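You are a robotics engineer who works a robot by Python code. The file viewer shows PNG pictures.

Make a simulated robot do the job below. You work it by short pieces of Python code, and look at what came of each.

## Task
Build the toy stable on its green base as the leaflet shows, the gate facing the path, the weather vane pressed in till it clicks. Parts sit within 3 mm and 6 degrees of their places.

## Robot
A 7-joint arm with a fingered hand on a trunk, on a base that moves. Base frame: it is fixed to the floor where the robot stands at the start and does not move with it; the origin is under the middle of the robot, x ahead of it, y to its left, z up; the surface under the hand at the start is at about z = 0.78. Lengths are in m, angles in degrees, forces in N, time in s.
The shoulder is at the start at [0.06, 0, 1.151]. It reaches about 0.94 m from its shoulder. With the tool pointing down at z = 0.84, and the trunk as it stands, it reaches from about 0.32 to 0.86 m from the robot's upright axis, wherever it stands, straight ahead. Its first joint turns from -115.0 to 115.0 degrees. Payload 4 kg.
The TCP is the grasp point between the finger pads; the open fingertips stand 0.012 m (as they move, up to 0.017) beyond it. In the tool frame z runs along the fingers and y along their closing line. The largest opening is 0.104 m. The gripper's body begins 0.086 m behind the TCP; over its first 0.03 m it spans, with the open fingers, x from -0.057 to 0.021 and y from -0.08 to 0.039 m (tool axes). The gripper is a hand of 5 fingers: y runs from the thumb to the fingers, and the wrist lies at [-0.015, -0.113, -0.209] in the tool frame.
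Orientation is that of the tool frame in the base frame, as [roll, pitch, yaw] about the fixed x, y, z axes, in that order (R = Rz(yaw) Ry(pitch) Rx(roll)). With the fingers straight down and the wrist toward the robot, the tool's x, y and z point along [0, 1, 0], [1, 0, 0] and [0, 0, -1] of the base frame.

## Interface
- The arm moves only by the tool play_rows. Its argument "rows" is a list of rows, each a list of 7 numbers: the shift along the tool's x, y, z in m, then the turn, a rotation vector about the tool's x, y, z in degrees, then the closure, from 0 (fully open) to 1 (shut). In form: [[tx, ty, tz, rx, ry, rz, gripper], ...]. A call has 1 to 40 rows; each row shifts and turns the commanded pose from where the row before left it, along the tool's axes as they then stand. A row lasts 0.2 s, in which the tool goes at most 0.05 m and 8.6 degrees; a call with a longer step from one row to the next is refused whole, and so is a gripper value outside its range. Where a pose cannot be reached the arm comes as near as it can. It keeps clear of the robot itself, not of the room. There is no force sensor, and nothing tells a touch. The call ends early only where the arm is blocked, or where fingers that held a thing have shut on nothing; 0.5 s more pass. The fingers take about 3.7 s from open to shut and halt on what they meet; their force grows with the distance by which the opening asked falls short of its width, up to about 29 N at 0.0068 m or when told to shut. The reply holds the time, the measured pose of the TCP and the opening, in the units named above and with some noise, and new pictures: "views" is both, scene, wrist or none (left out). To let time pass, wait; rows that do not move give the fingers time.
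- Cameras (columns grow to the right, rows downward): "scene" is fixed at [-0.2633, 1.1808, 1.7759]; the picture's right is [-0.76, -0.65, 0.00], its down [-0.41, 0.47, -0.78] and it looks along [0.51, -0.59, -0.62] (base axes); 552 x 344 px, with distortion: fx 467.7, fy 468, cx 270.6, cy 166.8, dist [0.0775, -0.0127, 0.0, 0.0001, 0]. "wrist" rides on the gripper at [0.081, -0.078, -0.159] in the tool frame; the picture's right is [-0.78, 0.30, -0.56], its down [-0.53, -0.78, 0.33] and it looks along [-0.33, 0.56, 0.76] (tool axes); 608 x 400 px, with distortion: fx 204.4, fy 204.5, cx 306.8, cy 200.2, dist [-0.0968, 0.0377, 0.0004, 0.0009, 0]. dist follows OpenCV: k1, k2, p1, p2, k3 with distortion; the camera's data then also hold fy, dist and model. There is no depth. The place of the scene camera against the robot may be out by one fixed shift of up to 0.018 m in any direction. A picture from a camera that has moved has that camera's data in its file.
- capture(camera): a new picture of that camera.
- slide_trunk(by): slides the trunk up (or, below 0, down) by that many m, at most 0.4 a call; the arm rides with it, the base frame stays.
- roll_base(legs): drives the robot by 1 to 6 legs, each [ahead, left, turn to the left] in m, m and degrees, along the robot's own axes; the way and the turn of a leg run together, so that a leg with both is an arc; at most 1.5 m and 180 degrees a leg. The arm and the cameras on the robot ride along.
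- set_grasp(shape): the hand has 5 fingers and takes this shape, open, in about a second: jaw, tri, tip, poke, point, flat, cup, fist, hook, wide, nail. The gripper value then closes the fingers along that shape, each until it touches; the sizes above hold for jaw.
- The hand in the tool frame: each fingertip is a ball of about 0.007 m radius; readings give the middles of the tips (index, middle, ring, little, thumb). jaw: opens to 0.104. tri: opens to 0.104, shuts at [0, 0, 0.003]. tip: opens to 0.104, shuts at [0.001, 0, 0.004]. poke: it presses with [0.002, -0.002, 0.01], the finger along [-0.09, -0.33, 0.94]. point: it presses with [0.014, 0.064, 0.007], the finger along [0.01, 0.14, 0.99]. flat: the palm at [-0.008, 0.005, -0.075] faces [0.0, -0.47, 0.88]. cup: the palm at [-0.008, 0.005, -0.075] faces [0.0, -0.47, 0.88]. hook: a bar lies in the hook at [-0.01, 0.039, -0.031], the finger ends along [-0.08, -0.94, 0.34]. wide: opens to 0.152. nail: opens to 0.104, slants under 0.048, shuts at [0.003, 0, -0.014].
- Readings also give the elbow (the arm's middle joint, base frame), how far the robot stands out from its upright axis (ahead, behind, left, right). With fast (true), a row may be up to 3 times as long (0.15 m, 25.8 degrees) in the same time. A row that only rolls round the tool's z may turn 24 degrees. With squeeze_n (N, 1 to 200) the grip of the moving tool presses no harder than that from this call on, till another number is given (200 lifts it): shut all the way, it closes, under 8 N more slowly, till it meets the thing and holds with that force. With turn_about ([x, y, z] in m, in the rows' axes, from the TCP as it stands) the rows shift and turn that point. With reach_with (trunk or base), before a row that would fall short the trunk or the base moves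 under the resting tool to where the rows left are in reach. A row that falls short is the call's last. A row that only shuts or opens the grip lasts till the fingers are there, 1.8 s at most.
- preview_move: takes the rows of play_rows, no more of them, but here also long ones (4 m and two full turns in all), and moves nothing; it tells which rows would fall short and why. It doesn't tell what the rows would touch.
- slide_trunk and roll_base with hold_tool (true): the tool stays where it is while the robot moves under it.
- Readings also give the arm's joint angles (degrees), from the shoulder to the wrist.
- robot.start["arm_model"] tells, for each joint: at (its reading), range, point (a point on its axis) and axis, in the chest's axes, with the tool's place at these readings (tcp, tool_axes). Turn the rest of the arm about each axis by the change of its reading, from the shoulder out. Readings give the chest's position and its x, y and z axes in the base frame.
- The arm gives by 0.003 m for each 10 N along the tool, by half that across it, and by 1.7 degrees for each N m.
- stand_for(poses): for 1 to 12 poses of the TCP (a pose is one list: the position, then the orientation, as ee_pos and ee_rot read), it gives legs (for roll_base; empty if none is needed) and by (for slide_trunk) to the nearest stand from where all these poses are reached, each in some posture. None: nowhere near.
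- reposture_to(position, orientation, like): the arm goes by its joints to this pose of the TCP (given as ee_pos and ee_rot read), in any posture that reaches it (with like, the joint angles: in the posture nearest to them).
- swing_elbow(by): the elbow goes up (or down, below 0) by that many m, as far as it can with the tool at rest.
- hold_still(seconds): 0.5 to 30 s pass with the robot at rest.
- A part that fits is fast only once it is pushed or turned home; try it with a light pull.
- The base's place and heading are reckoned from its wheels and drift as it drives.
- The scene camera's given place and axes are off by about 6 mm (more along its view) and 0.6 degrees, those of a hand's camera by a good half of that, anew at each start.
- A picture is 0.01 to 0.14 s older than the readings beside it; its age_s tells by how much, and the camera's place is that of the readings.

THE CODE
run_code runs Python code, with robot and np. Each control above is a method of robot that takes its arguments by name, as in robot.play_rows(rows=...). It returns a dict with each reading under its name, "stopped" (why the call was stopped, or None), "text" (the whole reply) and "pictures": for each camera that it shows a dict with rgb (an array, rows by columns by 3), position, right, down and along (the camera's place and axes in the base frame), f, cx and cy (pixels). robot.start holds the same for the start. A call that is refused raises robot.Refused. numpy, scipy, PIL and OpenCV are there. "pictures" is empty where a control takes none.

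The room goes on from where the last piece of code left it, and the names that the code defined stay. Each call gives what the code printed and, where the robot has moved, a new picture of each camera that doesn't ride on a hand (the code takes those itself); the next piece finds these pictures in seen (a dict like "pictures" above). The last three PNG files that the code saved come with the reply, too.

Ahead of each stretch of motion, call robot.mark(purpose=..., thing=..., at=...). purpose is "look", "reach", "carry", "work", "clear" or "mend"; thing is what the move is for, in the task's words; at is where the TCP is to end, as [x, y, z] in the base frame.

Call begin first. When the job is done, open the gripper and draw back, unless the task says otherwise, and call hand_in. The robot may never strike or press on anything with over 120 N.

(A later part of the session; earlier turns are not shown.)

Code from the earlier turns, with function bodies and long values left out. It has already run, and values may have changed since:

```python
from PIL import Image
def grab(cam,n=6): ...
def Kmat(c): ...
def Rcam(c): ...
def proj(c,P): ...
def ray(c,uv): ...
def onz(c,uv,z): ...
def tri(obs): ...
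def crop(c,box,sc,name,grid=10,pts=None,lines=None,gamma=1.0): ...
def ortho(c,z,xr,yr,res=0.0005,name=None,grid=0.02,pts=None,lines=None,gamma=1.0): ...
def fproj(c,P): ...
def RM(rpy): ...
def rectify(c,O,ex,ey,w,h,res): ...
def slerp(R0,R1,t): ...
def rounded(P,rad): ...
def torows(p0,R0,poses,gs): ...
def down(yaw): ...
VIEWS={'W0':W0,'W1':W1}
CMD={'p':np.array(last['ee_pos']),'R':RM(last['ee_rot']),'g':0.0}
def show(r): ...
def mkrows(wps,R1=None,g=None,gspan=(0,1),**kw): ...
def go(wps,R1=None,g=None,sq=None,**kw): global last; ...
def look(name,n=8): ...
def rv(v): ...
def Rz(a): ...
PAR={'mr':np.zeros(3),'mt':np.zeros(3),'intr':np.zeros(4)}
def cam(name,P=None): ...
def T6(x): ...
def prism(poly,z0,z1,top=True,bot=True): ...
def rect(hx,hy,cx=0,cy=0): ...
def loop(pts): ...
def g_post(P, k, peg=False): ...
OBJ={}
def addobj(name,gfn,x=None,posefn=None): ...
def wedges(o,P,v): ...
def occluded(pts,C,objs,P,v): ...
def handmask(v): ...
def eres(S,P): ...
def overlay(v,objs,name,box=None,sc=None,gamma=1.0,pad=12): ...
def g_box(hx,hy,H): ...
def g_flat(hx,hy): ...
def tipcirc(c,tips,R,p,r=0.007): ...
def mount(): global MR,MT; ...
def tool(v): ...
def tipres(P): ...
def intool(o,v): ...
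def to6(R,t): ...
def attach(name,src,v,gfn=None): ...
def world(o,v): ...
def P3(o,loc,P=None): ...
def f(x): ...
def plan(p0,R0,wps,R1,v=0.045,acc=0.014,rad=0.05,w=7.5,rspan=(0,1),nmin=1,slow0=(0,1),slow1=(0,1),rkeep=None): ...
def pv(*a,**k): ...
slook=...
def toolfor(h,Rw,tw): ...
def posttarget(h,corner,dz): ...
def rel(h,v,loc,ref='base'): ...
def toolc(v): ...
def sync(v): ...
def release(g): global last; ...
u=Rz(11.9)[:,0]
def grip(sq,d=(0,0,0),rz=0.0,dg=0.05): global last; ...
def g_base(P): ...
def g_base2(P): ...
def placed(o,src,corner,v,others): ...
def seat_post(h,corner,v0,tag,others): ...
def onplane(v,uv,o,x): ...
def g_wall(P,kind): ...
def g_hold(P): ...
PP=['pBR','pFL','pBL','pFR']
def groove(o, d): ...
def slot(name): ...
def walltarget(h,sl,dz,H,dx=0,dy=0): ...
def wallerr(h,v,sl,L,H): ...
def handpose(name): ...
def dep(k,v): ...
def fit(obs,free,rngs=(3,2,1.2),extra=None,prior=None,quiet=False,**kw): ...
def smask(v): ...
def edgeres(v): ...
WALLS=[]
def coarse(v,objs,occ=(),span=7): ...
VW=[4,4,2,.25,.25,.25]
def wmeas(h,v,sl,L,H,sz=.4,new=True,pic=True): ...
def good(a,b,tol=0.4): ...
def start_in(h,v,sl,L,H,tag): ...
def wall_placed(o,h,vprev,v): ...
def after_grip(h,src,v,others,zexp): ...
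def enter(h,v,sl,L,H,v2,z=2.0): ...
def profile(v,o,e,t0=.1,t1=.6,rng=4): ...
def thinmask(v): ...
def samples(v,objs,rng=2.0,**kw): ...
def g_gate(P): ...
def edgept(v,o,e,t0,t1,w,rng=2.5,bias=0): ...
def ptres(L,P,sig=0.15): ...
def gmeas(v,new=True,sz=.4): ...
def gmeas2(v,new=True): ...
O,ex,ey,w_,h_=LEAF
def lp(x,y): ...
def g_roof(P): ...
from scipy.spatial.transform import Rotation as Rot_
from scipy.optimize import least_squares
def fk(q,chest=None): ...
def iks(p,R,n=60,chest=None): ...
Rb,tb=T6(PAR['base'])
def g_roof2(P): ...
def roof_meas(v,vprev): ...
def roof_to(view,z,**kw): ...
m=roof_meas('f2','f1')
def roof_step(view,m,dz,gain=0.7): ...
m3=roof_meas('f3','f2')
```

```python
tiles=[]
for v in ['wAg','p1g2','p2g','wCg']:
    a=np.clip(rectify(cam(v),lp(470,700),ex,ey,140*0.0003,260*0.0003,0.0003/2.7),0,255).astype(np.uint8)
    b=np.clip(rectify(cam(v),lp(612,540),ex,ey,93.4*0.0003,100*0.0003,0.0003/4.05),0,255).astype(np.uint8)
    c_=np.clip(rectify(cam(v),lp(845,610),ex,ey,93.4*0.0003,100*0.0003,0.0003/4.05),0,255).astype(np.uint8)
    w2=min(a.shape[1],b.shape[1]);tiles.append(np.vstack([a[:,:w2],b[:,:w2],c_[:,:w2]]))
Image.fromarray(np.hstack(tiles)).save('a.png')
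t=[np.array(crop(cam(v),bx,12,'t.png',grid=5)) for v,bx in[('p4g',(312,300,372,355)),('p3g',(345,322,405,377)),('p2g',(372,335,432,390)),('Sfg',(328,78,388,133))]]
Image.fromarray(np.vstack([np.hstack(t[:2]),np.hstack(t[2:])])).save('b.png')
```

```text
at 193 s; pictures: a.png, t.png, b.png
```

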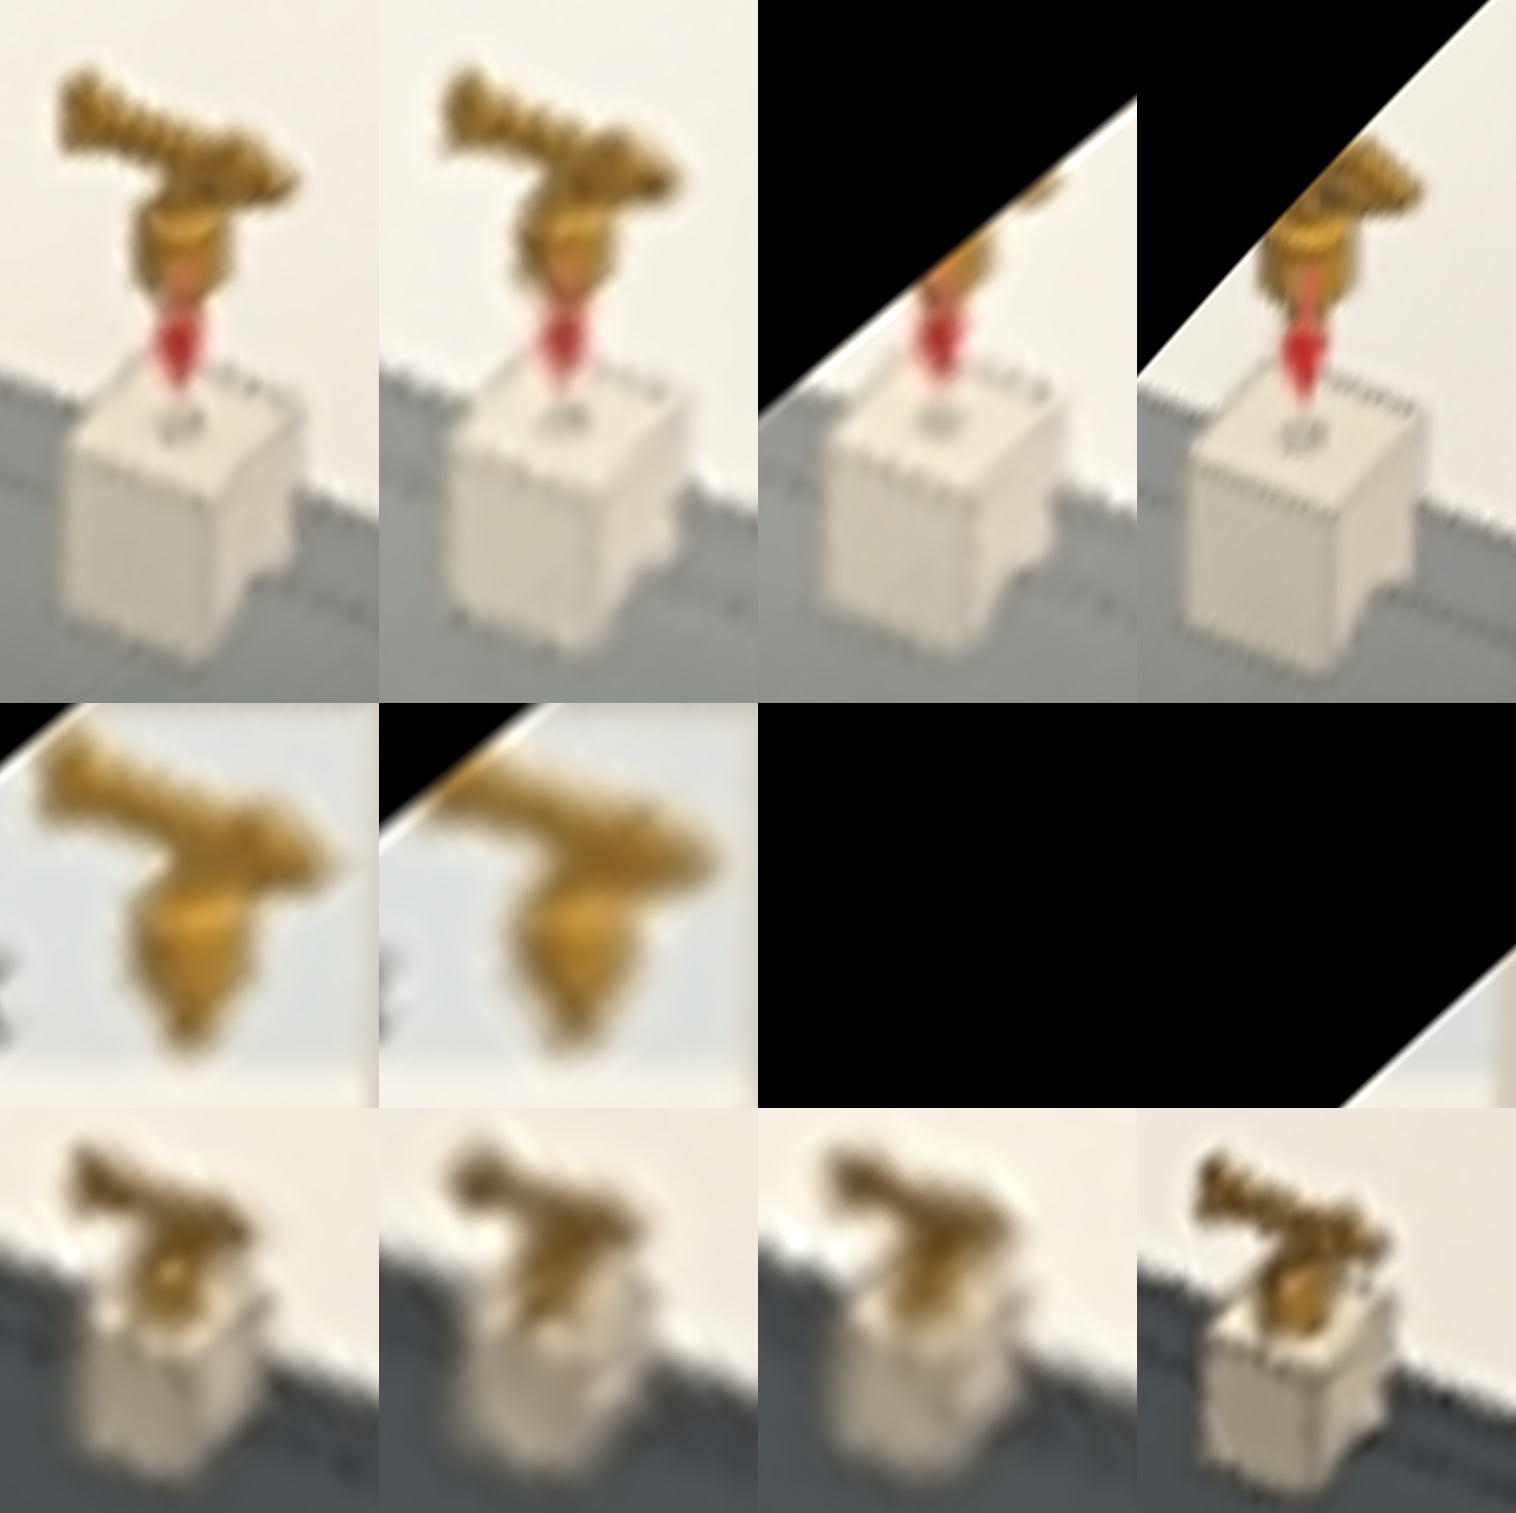

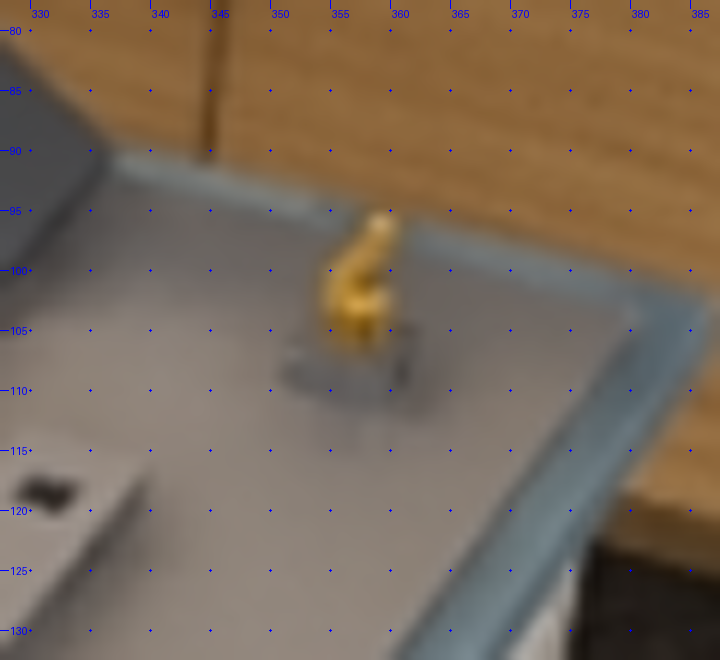

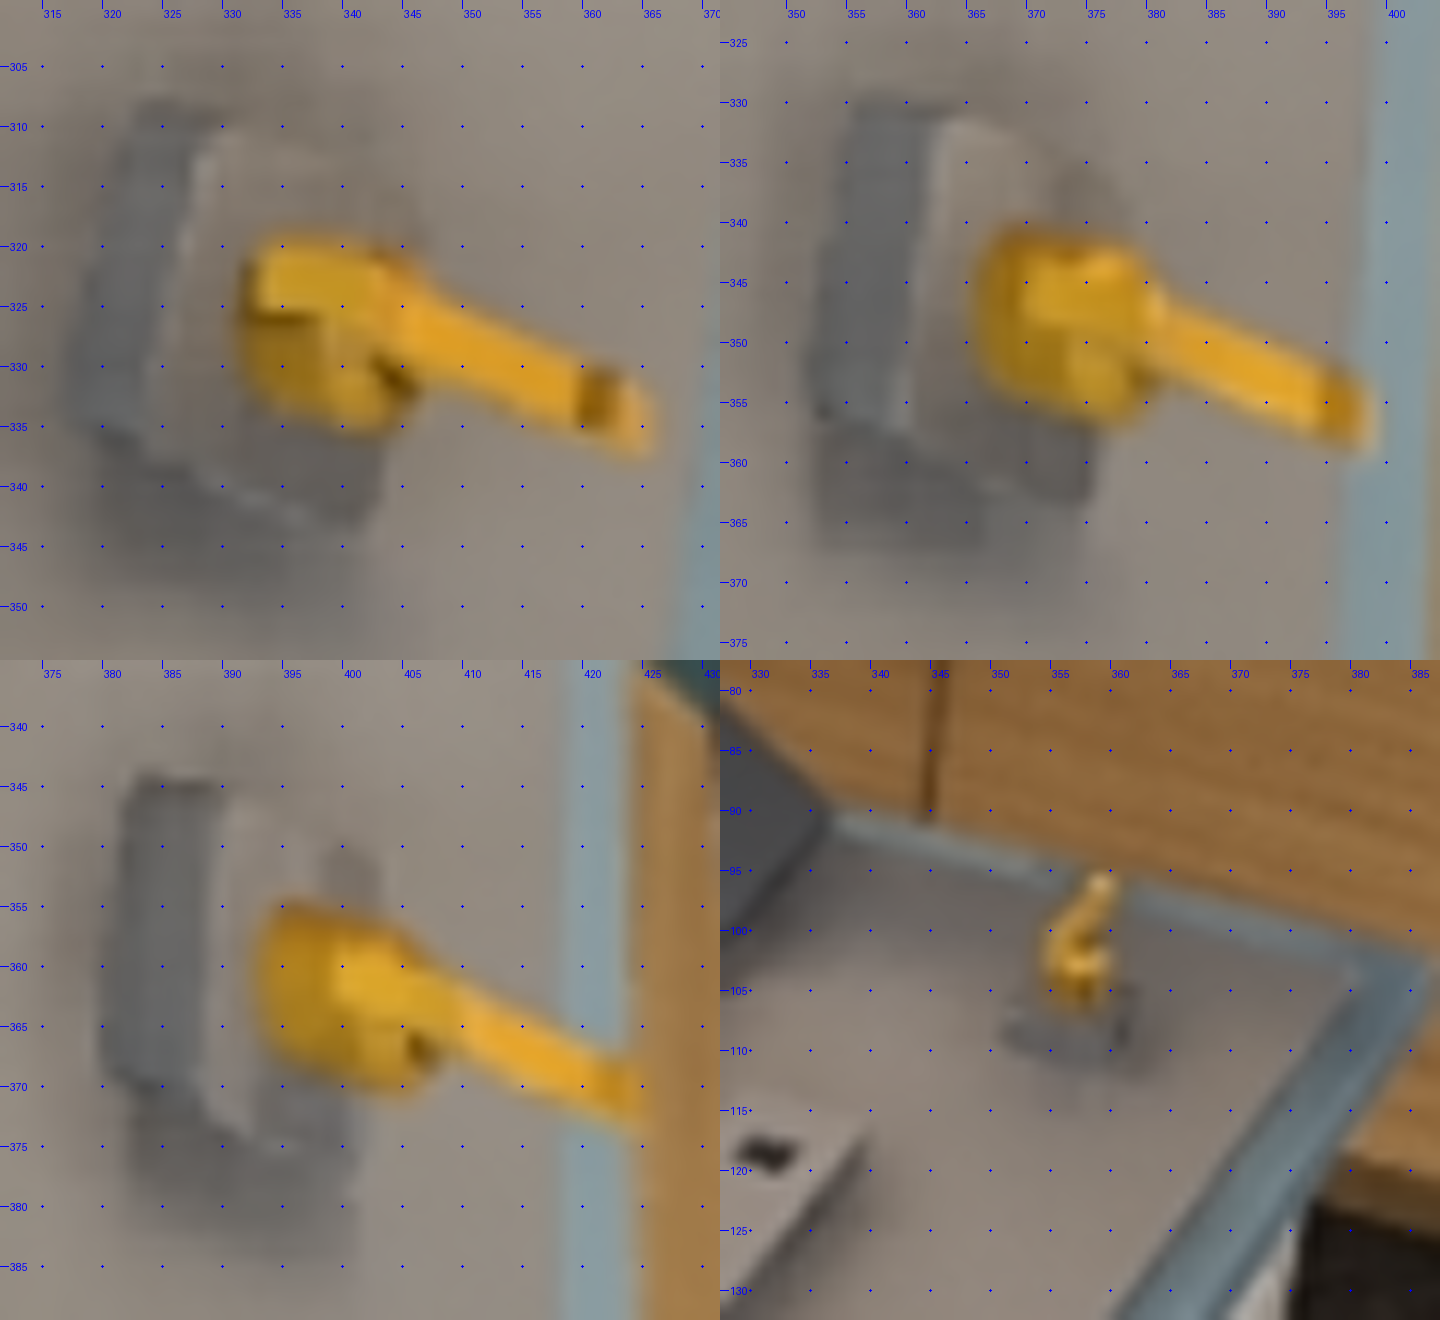

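```python
VN=['rp','Lp','rk','hk','mx','my','zb','hb','t','Lt','wt','ht','yh','hh','Lh','back']
PAR['vdim']=np.array([3.2,15,10,15,3.5,3.5,31,3,3.5,26,5,7,13,8,27,3.])
def vparts(P):
    rp,Lp,rk,hk,mx,my,zb,hb,t,Lt,wt,ht,yh,hh,Lh,back=P['vdim']
    a=np.linspace(0,2*np.pi,32,endpoint=False)
    cyl=lambda r,z0,z1:np.vstack([np.c_[r*np.cos(a),r*np.sin(a),0*a+z] for z in(z0,z1)])
    ext=lambda h,yz:np.array([[s*h,y,z] for s in(1,-1) for y,z in yz])
    bx=lambda h,y0,y1,z0,z1:ext(h,[(y0,z0),(y1,z0),(y1,z1),(y0,z1)])
    return [cyl(rp,-Lp,0),cyl(rk,0,hk),bx(mx,-my,my,hk,zb),bx(t,-yh,Lt,zb-hb,zb+hb),bx(t,Lt-wt,Lt,zb-ht,zb+ht),ext(t,[(-yh+back,zb),(-yh,zb+hh),(-Lh,zb),(-yh,zb-hh)])]
from scipy.spatial import ConvexHull
from scipy.ndimage import gaussian_filter
def sil(polys,box,ss=3,blur=0.9):
    x0,y0,x1,y1=box
    X,Y=np.meshgrid(x0-.5+(np.arange((x1-x0)*ss)+.5)/ss,y0-.5+(np.arange((y1-y0)*ss)+.5)/ss)
    D=np.full(X.shape,9.)
    for uv in polys:
        eq=ConvexHull(uv).equations
        D=np.minimum(D,(X[...,None]*eq[:,0]+Y[...,None]*eq[:,1]+eq[:,2]).max(-1))
    A=gaussian_filter(np.clip(.5-D*ss,0,1),blur*ss)
    return A.reshape(y1-y0,ss,x1-x0,ss).mean((1,3))
def vpolys(o,v,P):
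    R_,t_=OBJ[o][1](P,v);c=cam(v,P);return [fproj(c,q*1e-3@R_.T+t_) for q in vparts(P)]
def g_vane(P):
    E=[];B=[]
    for i,q in enumerate(vparts(P)):
        n=len(q)//2;E+=loop(list(q[:n]))+loop(list(q[n:]))
        if n<8:E+=[[q[j],q[j+n]] for j in range(n)]
        lo,hi=q.min(0),q.max(0)
        if n>8:
            for a in(25,45,65):B.append([[-hi[0]*np.cos(np.radians(a)),-hi[0]*np.sin(np.radians(a)),lo[2]],[hi[0]*np.cos(np.radians(a)),hi[0]*np.sin(np.radians(a)),hi[2]]])
        elif i<5:B.append([lo,hi])
    return np.array(E,float)*1e-3,np.array(B,float)*1e-3
def gold(v,box):
    x0,y0,x1,y1=box;a=VIEWS[v]['rgb'][y0:y1,x0:x1].astype(float)
    s=(a[...,0]-a[...,2])/(a[...,0]+20);bg=np.median(s);fg=np.percentile(s[s>(bg+s.max())/2],55)
    return np.clip((s-bg)/(fg-bg),0,1)
def pfit(resf,free,prior=None,it=25):
    idx=[(k,i,s) for k,sg in free.items() for i,s in enumerate(sg) if s>0]
    x0=np.array([PAR[k][i] for k,i,_ in idx]);mean=np.array([(prior[k][i] if prior and k in prior else PAR[k][i]) for k,i,_ in idx]);sig=np.array([s for *_,s in idx])
    def un(x):
        P=dict(PAR)
        for k in free:P[k]=PAR[k].copy()
        for (k,i,_),val in zip(idx,x):P[k][i]=val
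        return P
    f=lambda x:np.r_[resf(un(x)),(x-mean)/sig]
    def jac(x):
        f0=f(x);return np.array([(f(x+np.eye(len(x))[j]*0.02)-f0)/0.02 for j in range(len(x))]).T
    s=least_squares(f,x0,jac=jac,max_nfev=it,x_scale=np.minimum(sig,1));PAR.update(un(s.x));sd=np.sqrt(np.diag(np.linalg.inv(s.jac.T@s.jac)))
    for k in free:print(' ',k,PAR[k].round(2),'sd',np.array([q for (kk,_,_),q in zip(idx,sd) if kk==k]).round(2))
    print('  cost',round(s.cost,1));return s
addobj('vane',g_vane,[518,-215,809,0,0,191.95])
GB={'p4g':(325,312,371,343),'p3g':(360,335,403,365),'p2g':(388,349,423,378),'p1h':(382,340,412,364),'W0':(336,305,364,324),'Sfg':(350,95,366,111)}
GO={v:gold(v,b) for v,b in GB.items()}
# leaflet panel 6, weak perspective
LA=np.clip(rectify(cam('wAg'),lp(470,700),ex,ey,140*0.0003,260*0.0003,0.0003*2),0,255).astype(float)[:54]
ls=(LA[...,2].max()-LA[...,2]);ls=np.clip((ls-np.median(ls))/(np.percentile(ls[ls>100],60)-np.median(ls)),0,1)
PAR['lcam']=np.array([183/5.4,267/5.4,48.5,32.3,38.])
def lpolys(P):
    x,y,s,az,el=P['lcam'];s=s/54;az,el=np.radians([az,el])
    M=s*np.array([[np.sin(az),-np.cos(az),0],[-np.cos(az)*np.sin(el),-np.sin(az)*np.sin(el),-np.cos(el)]])
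    return [q@M.T+[x,y] for q in vparts(P)]
def lres(P): return (sil(lpolys(P),(0,0,ls.shape[1],ls.shape[0]),ss=1,blur=1.2)-ls).ravel()/0.3
def res0(P): return np.concatenate([(sil(vpolys('vane',v,P),b,ss=2)-GO[v]).ravel()/0.25 for v,b in GB.items()]+[lres(P)])
vd0=PAR['vdim'].copy();VSG=[0,0,1,2,1,1,3,1,1,2,2,2,3,2,2,3]
pfit(res0,{'vane':[5,5,5,0,0,3],'lcam':[2,2,.5,1,2]})
pfit(res0,{'vane':[5,5,5,0,0,3],'lcam':[2,2,1,1,2],'vdim':VSG},prior={'vdim':vd0})
print(dict(zip(VN,PAR['vdim'].round(1))))
t=[np.array(overlay(v,['vane'],'b.png',box=bx,sc=11)) for v,bx in[('p4g',(312,300,372,355)),('p3g',(345,322,405,377)),('p2g',(372,335,432,390)),('Sfg',(328,78,388,133))]]
Image.fromarray(np.vstack([np.hstack(t[:2]),np.hstack(t[2:])])).save('b.png')
crop({'rgb':LA},(0,0,70,54),12,'a.png',grid=0,lines=[list(q[list(ConvexHull(q).vertices)+[ConvexHull(q).vertices[0]]]) for q in lpolys(PAR)])
```

```text
vane [ 518.78 -225.94  804.47    0.      0.    193.38] sd [0.14 0.43 0.38 0.19]
  lcam [33.46 50.35 49.27 31.91 37.56] sd [0.08 0.24 0.21 0.48 0.66]
  cost 1087.6
  vane [ 517.08 -219.82  811.75    0.      0.    192.62] sd [0.15 0.46 0.43 0.25]
  lcam [33.56 48.43 54.83 33.22 35.36] sd [0.12 0.21 0.33 0.74 1.08]
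  vdim [ 3.2  15.    9.56 11.03  3.49  2.06 24.33  3.48  3.33 23.99  7.    5.06  9.64  7.88 24.29  3.  ] sd [0.07 0.26 0.19 0.55 0.26 0.17 0.07 0.31 0.74 0.22 0.43 0.31 0.43 3.  ]
  cost 578.6
{'rp': np.float64(3.2), 'Lp': np.float64(15.0), 'rk': np.float64(9.6), 'hk': np.float64(11.0), 'mx': np.float64(3.5), 'my': np.float64(2.1), 'zb': np.float64(24.3), 'hb': np.float64(3.5), 't': np.float64(3.3), 'Lt': np.float64(24.0), 'wt': np.float64(7.0), 'ht': np.float64(5.1), 'yh': np.float64(9.6), 'hh': np.float64(7.9), 'Lh': np.float64(24.3), 'back': np.float64(3.0)}
at 193 s; pictures: b.png, a.png
```

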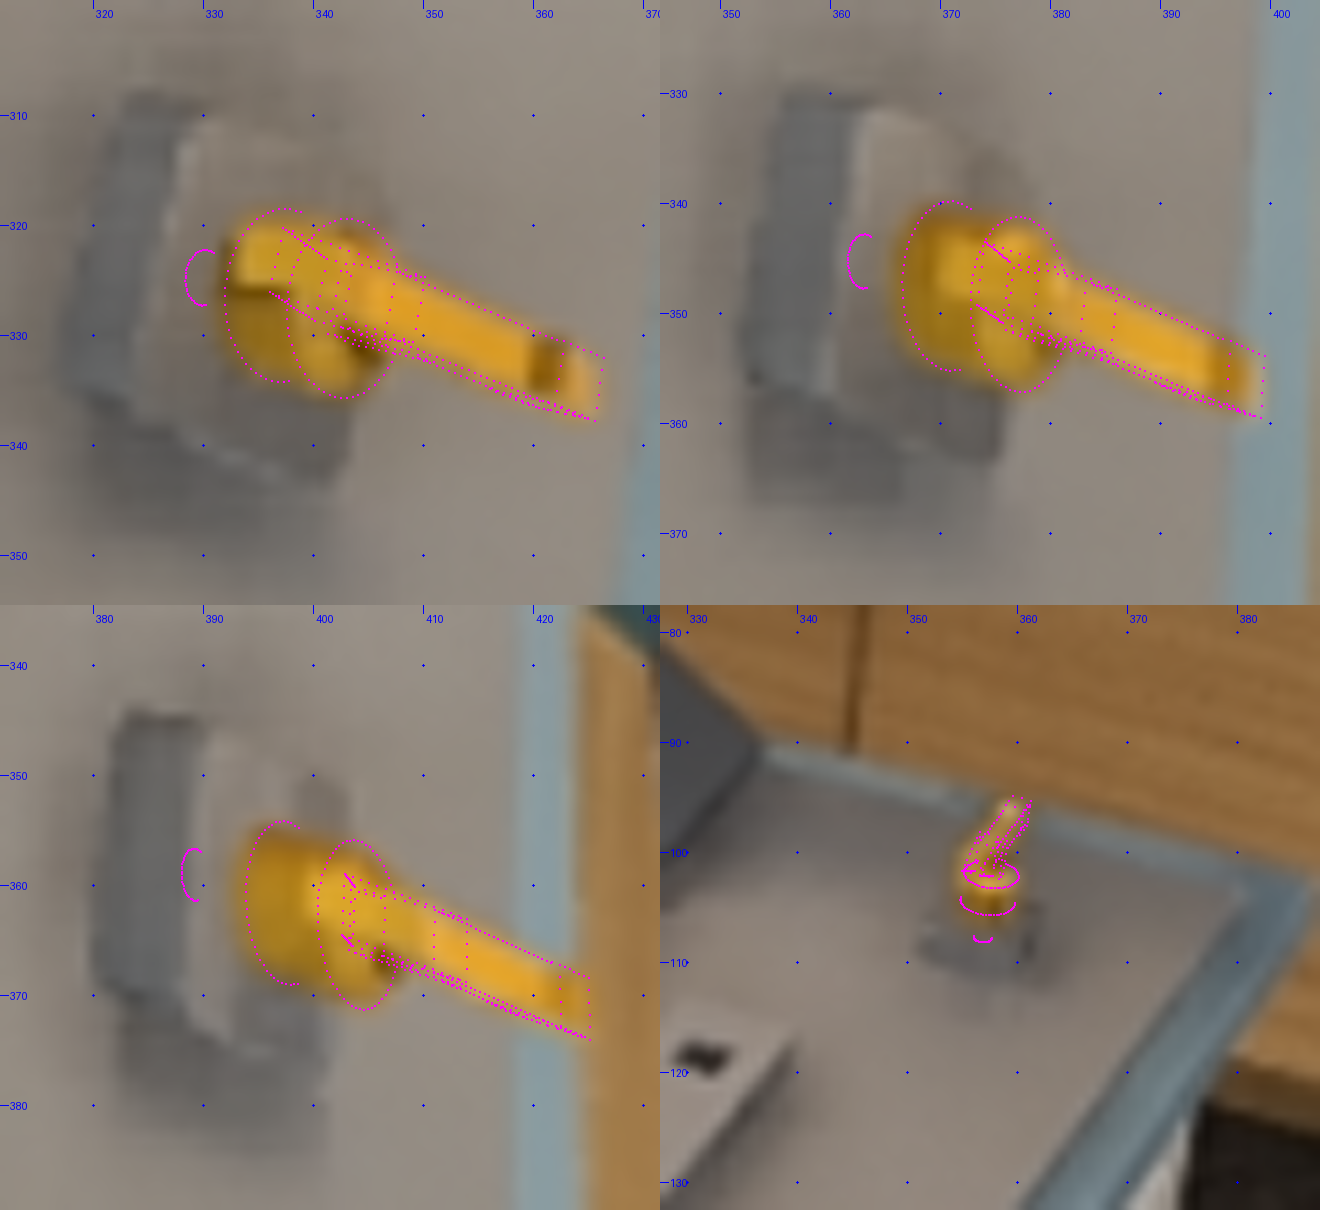

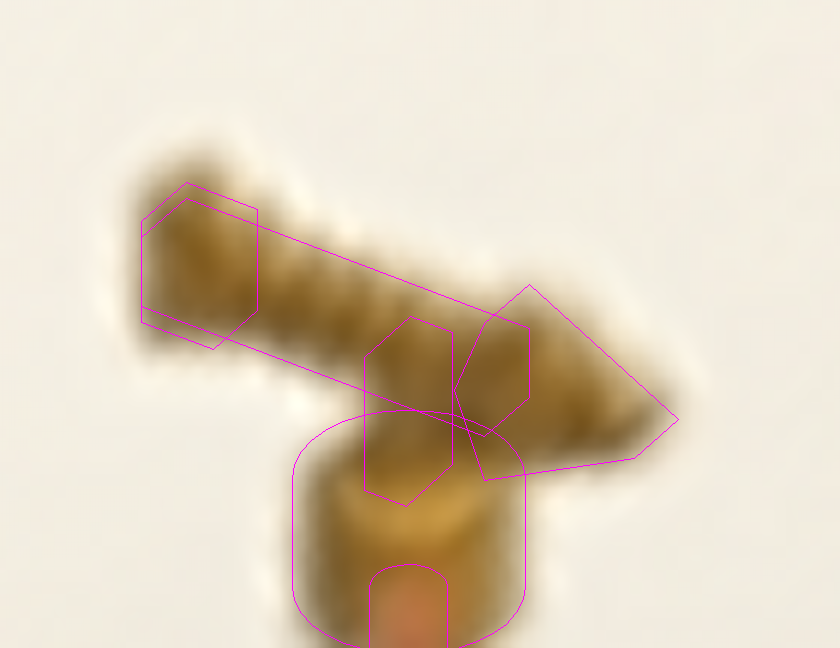

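```python
def res0(P): return np.concatenate([(sil(vpolys('vane',v,P)[1:],b,ss=2)-GO[v]).ravel()/0.25 for v,b in GB.items()]+[lres(P)])
PAR['vdim']=vd0.copy();PAR['lcam']=np.array([33.5,49.5,49,32,37.5]);PAR['vane']=np.array([517.5,-221,808,0,0,192.])
VSG[-1]=0
pfit(res0,{'vane':[5,5,5,0,0,3],'lcam':[2,2,.3,.5,1],'vdim':VSG},prior={'vdim':vd0},it=40)
print(dict(zip(VN,PAR['vdim'].round(1).tolist())))
t=[np.array(overlay(v,['vane'],'b.png',box=bx,sc=11)) for v,bx in[('p4g',(312,300,372,355)),('p3g',(345,322,405,377)),('p2g',(372,335,432,390)),('Sfg',(328,78,388,133))]]
Image.fromarray(np.vstack([np.hstack(t[:2]),np.hstack(t[2:])])).save('b.png')
crop({'rgb':LA},(0,0,70,54),12,'a.png',grid=0,lines=[list(q[list(ConvexHull(q).vertices)+[ConvexHull(q).vertices[0]]]) for q in lpolys(PAR)])
sync('r9');p0=CMD['p'].copy()
pvh=P3('vane',[0,0,PAR['vdim'][6]])
for mid in([0.50,0.2,1.03],[0.45,0.2,1.03],[0.56,0.2,1.03]):
    wps=[p0+[0,0,0.085],np.array(mid),pvh+[0,0,0.10],pvh]
    print(mid,pv(wps,down(-78),0.6,rkeep=(0.055,0.06),rad=0.03))
```

```text
vane [ 516.95 -219.56  809.31    0.      0.    192.84] sd [0.15 0.46 0.43 0.24]
  lcam [33.47 48.9  51.09 32.34 35.76] sd [0.11 0.19 0.22 0.42 0.67]
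  vdim [ 3.2  15.    9.27 14.07  3.25  2.48 26.83  3.9   3.31 25.21  8.54  4.84 10.72  8.97 26.03  3.  ] sd [0.06 0.26 0.31 0.81 0.26 0.18 0.06 0.3  1.12 0.23 0.44 0.35 0.38]
  cost 308.9
{'rp': 3.2, 'Lp': 15.0, 'rk': 9.3, 'hk': 14.1, 'mx': 3.3, 'my': 2.5, 'zb': 26.8, 'hb': 3.9, 't': 3.3, 'Lt': 25.2, 'wt': 8.5, 'ht': 4.8, 'yh': 10.7, 'hh': 9.0, 'Lh': 26.0, 'back': 3.0}
30 rows: every row is in reach

[0.5, 0.2, 1.03] True
30 rows: every row is in reach

[0.45, 0.2, 1.03] True
30 rows: every row is in reach

[0.56, 0.2, 1.03] True
at 193 s; pictures: scene, b.png, a.png
```

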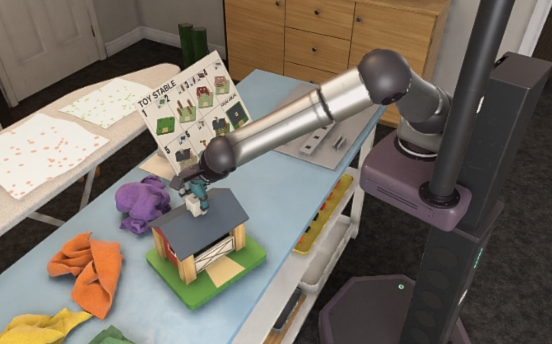

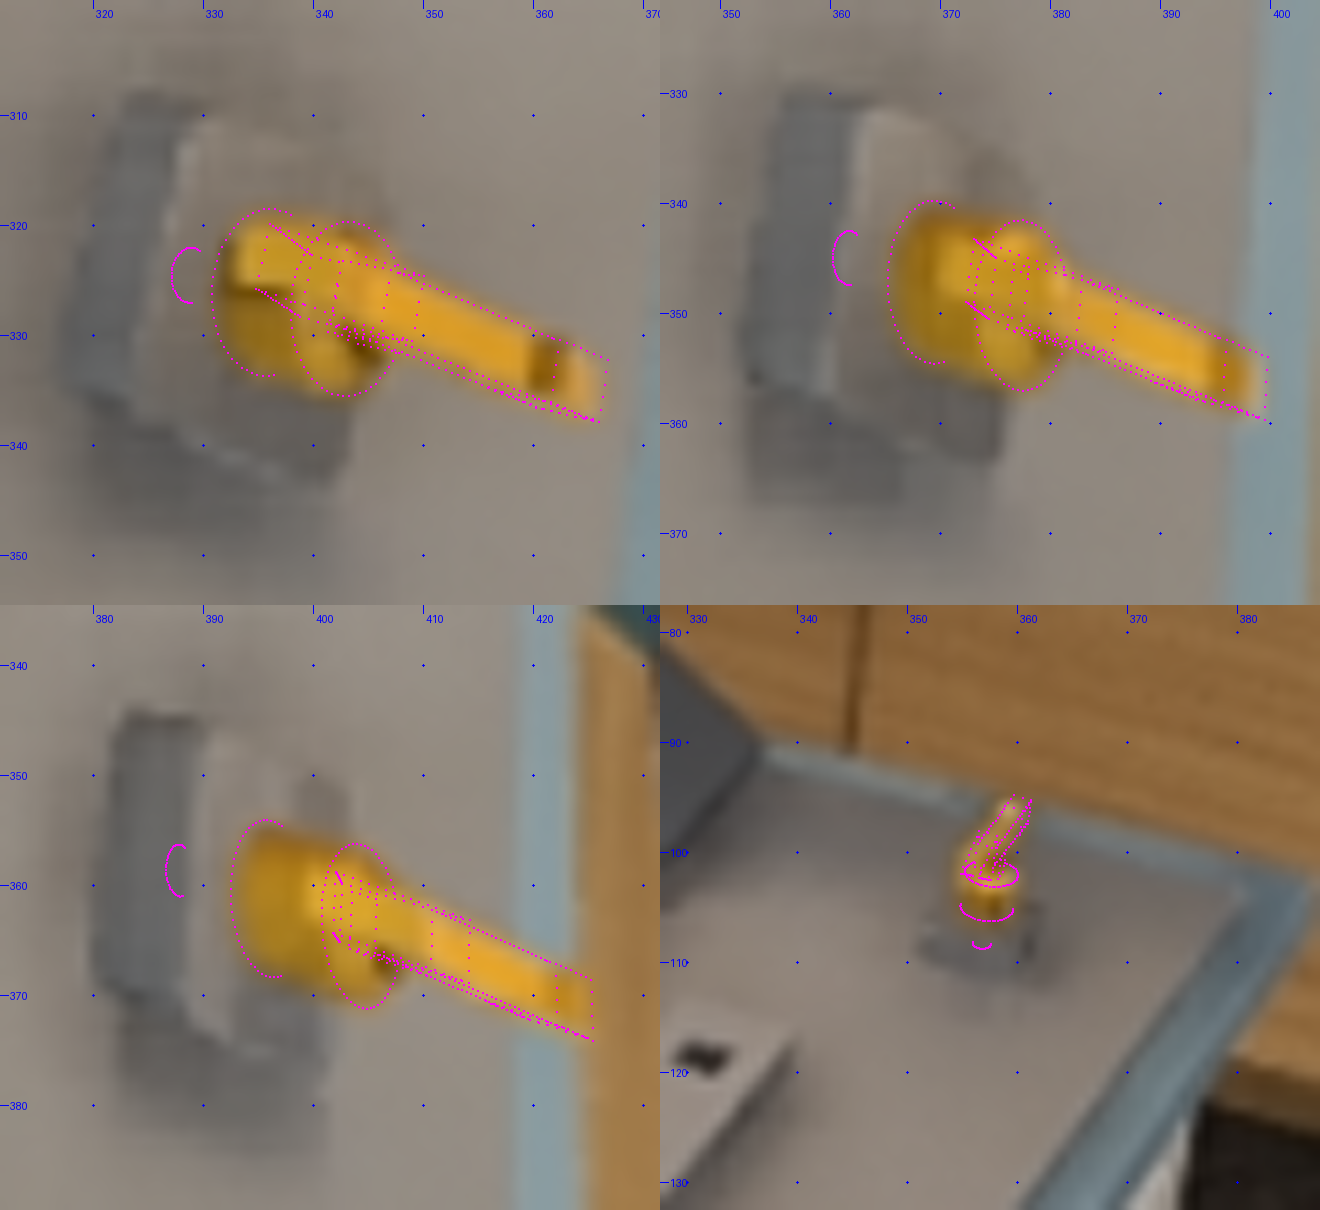

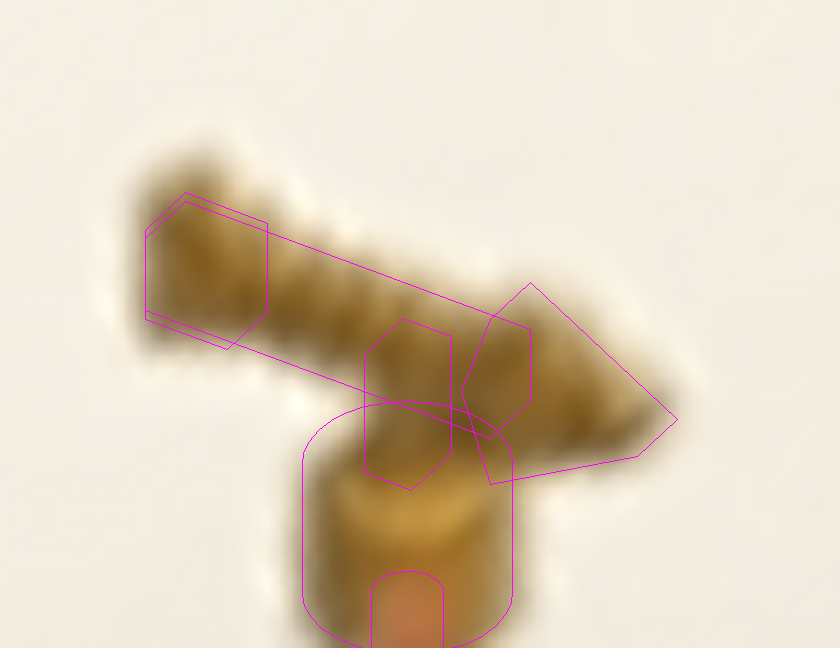

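```python
sync('r9');p0=CMD['p'].copy()
pvh=P3('vane',[0,0,PAR['vdim'][6]])+[0,0,0.012]-u*0.002
wps=[p0+[0,0,0.09],np.array([0.49,0.2,1.03]),pvh+[0,0,0.10],pvh]
kw=dict(rkeep=(0.06,0.06),rad=0.035,slow0=(0.02,0.018),slow1=(0.03,0.016),gspan=(0.3,0.7))
if pv(wps,down(-78),0.56,**kw):
    robot.mark(purpose='reach',thing='weather vane',at=pvh.tolist())
    go(wps,down(-78),0.56,**kw)
    look('vg',12);slook('Svg','vg',8)
    overlay('vg',['vane'],'a.png',pad=25)
    crop(cam('vg'),(0,0,608,400),2,'b.png',grid=50)
    crop(cam('vg'),(250,200,330,280),12,'c.png',grid=10)
```

```text
31 rows: every row is in reach

t 199.8 pos [0.5175, -0.2199, 0.8445] rot [179.8, 0.2, -78.0] w 0.0462 stop None err mm [ 2.5  0.1 -3.6] rot err [0.15 0.24 0.  ]
  q [18.3, 86.3, -54.3, 40.6, 26.7, 89.0, 121.7] elbow [0.4107, 0.0772, 1.1752] chest [0.0322, 0.1869, 1.1525]
at 200 s; pictures: scene, a.png, b.png, c.png
```

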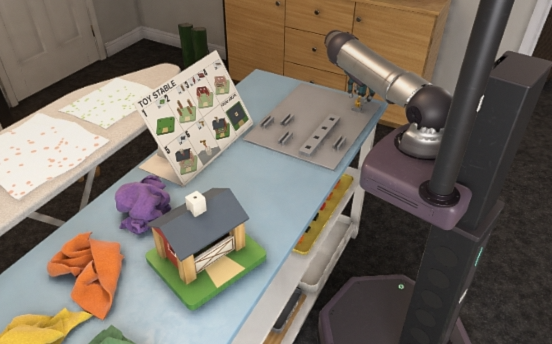

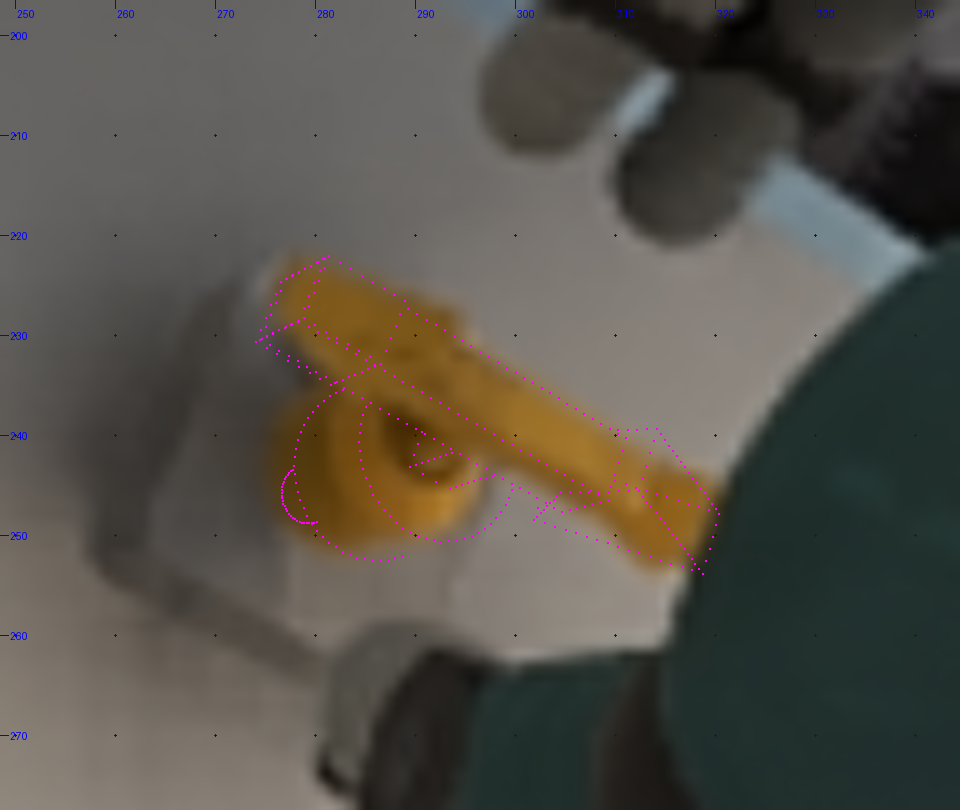

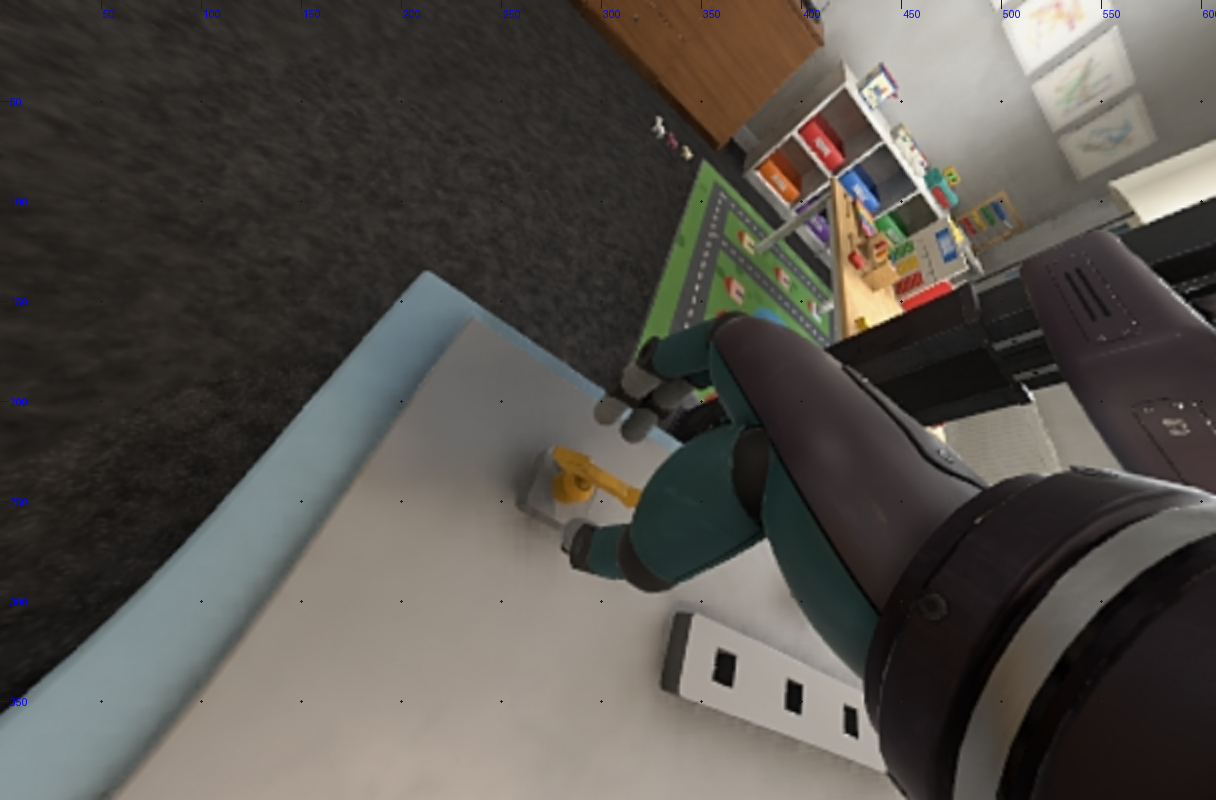

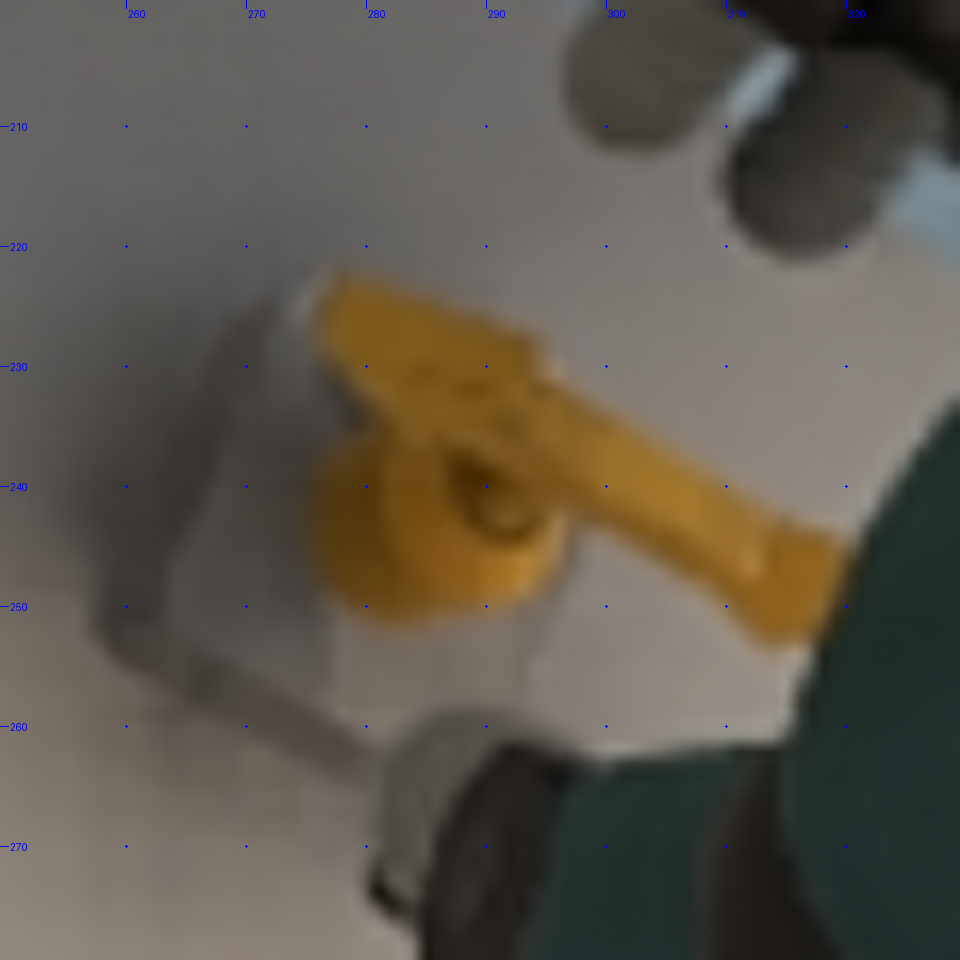

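```python
VN=['rp','Lp','rk','hk','rm','_','zb','hb','t','Lt','wt','ht','yh','hh','Lh','_2']
def vparts(P):
    rp,Lp,rk,hk,rm,_,zb,hb,t,Lt,wt,ht,yh,hh,Lh,_2=P['vdim']
    a=np.linspace(0,2*np.pi,32,endpoint=False)
    cyl=lambda r,z0,z1:np.vstack([np.c_[r*np.cos(a),r*np.sin(a),0*a+z] for z in(z0,z1)])
    ext=lambda h,yz:np.array([[s*h,y,z] for s in(1,-1) for y,z in yz])
    bx=lambda h,y0,y1,z0,z1:ext(h,[(y0,z0),(y1,z0),(y1,z1),(y0,z1)])
    return [cyl(rp,-Lp,0),cyl(rk,0,hk),cyl(rm,hk,zb-hb),bx(t,-yh,Lt-wt,zb-hb,zb+hb),ext(t,[(Lt-wt,zb-hb),(Lt,zb-ht),(Lt,zb+ht),(Lt-wt,zb+hb)]),ext(t,[(-yh,zb+hh),(-Lh,zb),(-yh,zb-hh)])]
def sil(polys,box,ss=3,blur=0.9):
    x0,y0,x1,y1=box
    X,Y=np.meshgrid(x0-.5+(np.arange((x1-x0)*ss)+.5)/ss,y0-.5+(np.arange((y1-y0)*ss)+.5)/ss)
    A=np.zeros(X.shape)
    for uv in polys:
        eq=ConvexHull(uv).equations
        A=np.maximum(A,np.clip(.5-(X[...,None]*eq[:,0]+Y[...,None]*eq[:,1]+eq[:,2]).max(-1)*ss,0,1))
    return gaussian_filter(A,blur*ss).reshape(y1-y0,ss,x1-x0,ss).mean((1,3))
fit({'vg':(['tray'],[])},{'v_vg':[3,3,1,.2,.2,.2]},rngs=(4,2,1.2))
GB['vg']=(268,216,324,258);GO['vg']=gold('vg',GB['vg'])
from scipy.ndimage import binary_dilation
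def wmask(v):
    x0,y0,x1,y1=GB[v];a=VIEWS[v]['rgb'][y0:y1,x0:x1];return ~binary_dilation(a[...,1]>a[...,0]+4,iterations=2)
WM={v:(wmask(v) if v=='vg' else 1.0) for v in GB}
def res0(P): return np.concatenate([((sil(vpolys('vane',v,P)[1:],b,ss=2)-GO[v])*WM[v]).ravel()/0.25 for v,b in GB.items()]+[lres(P)])
vd0=np.array([3.2,15,9,12,3.5,0,27,3,3,25,7,6,12,7,25,0.]);VSG=[0,0,1,2,1,0,3,1,1,2,2,2,3,2,2,0]
vv0=PAR['v_vg'].copy();HY={}
for yaw in(192,12):
    PAR['vdim']=vd0.copy();PAR['lcam']=np.array([33.5,49.,51,32,36.5]);PAR['vane']=np.array([517.5,-220,808,0,0,yaw]);PAR['v_vg']=vv0.copy()
    s=pfit(res0,{'vane':[5,5,5,0,0,3],'lcam':[2,2,1,.5,1],'vdim':VSG,'v_vg':[1,1,1,0,0,0]},prior={'vdim':vd0},it=30)
    HY[yaw]={k:PAR[k].copy() for k in('vane','lcam','vdim','v_vg')}
    t=[np.array(overlay(v,['vane'],'h%d.png'%yaw,box=bx,sc=11,gamma=.7)) for v,bx in[('p4g',(312,300,372,355)),('p3g',(345,322,405,377)),('vg',(268,210,328,265))]]
    t.append(np.array(crop({'rgb':np.pad(LA,((0,1),(0,0),(0,0)))},(5,0,65,55),11,'h%d.png'%yaw,grid=0,lines=[list(q[list(ConvexHull(q).vertices)+[ConvexHull(q).vertices[0]]]) for q in lpolys(PAR)])))
    Image.fromarray(np.vstack([np.hstack(t[:2]),np.hstack(t[2:])])).save('h%d.png'%yaw)
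```

```text
vg n66 mad0.28
  v_vg [-1.54 -0.02  0.12  0.    0.03 -0.11] sd [1.37 0.76 0.98 0.19 0.19 0.12]
  vane [ 516.96 -219.85  809.      0.      0.    191.77] sd [0.11 0.34 0.33 0.18]
  lcam [33.07 51.98 54.69 32.04 37.21] sd [0.1  0.33 0.4  0.39 0.61]
  vdim [ 3.2  15.    9.13 14.53  3.43  0.   29.89  4.07  3.05 24.09  3.34  1.82 12.66  6.58 25.73  0.  ] sd [0.06 0.25 0.18 0.25 0.13 0.06 0.3  0.79 0.48 0.42 0.26 0.29]
  v_vg [-1.38  2.02  0.14  0.    0.03 -0.11] sd [0.37 0.45 0.64]
  cost 454.3
  vane [ 517.03 -220.04  809.14    0.      0.     11.92] sd [0.12 0.36 0.34 0.19]
  lcam [33.67 50.91 51.98 31.94 37.89] sd [0.09 0.27 0.37 0.38 0.6 ]
  vdim [ 3.2  15.    9.26 14.1   3.61  0.   29.85  3.67  3.04 25.42  8.76  7.94 10.42  8.66 24.69  0.  ] sd [0.06 0.25 0.16 0.2  0.16 0.06 0.28 0.82 0.4  0.28 0.26 0.17]
  v_vg [-0.75  1.64  1.44  0.    0.03 -0.11] sd [0.38 0.45 0.59]
  cost 223.0
at 200 s; pictures: h192.png, h12.png
```

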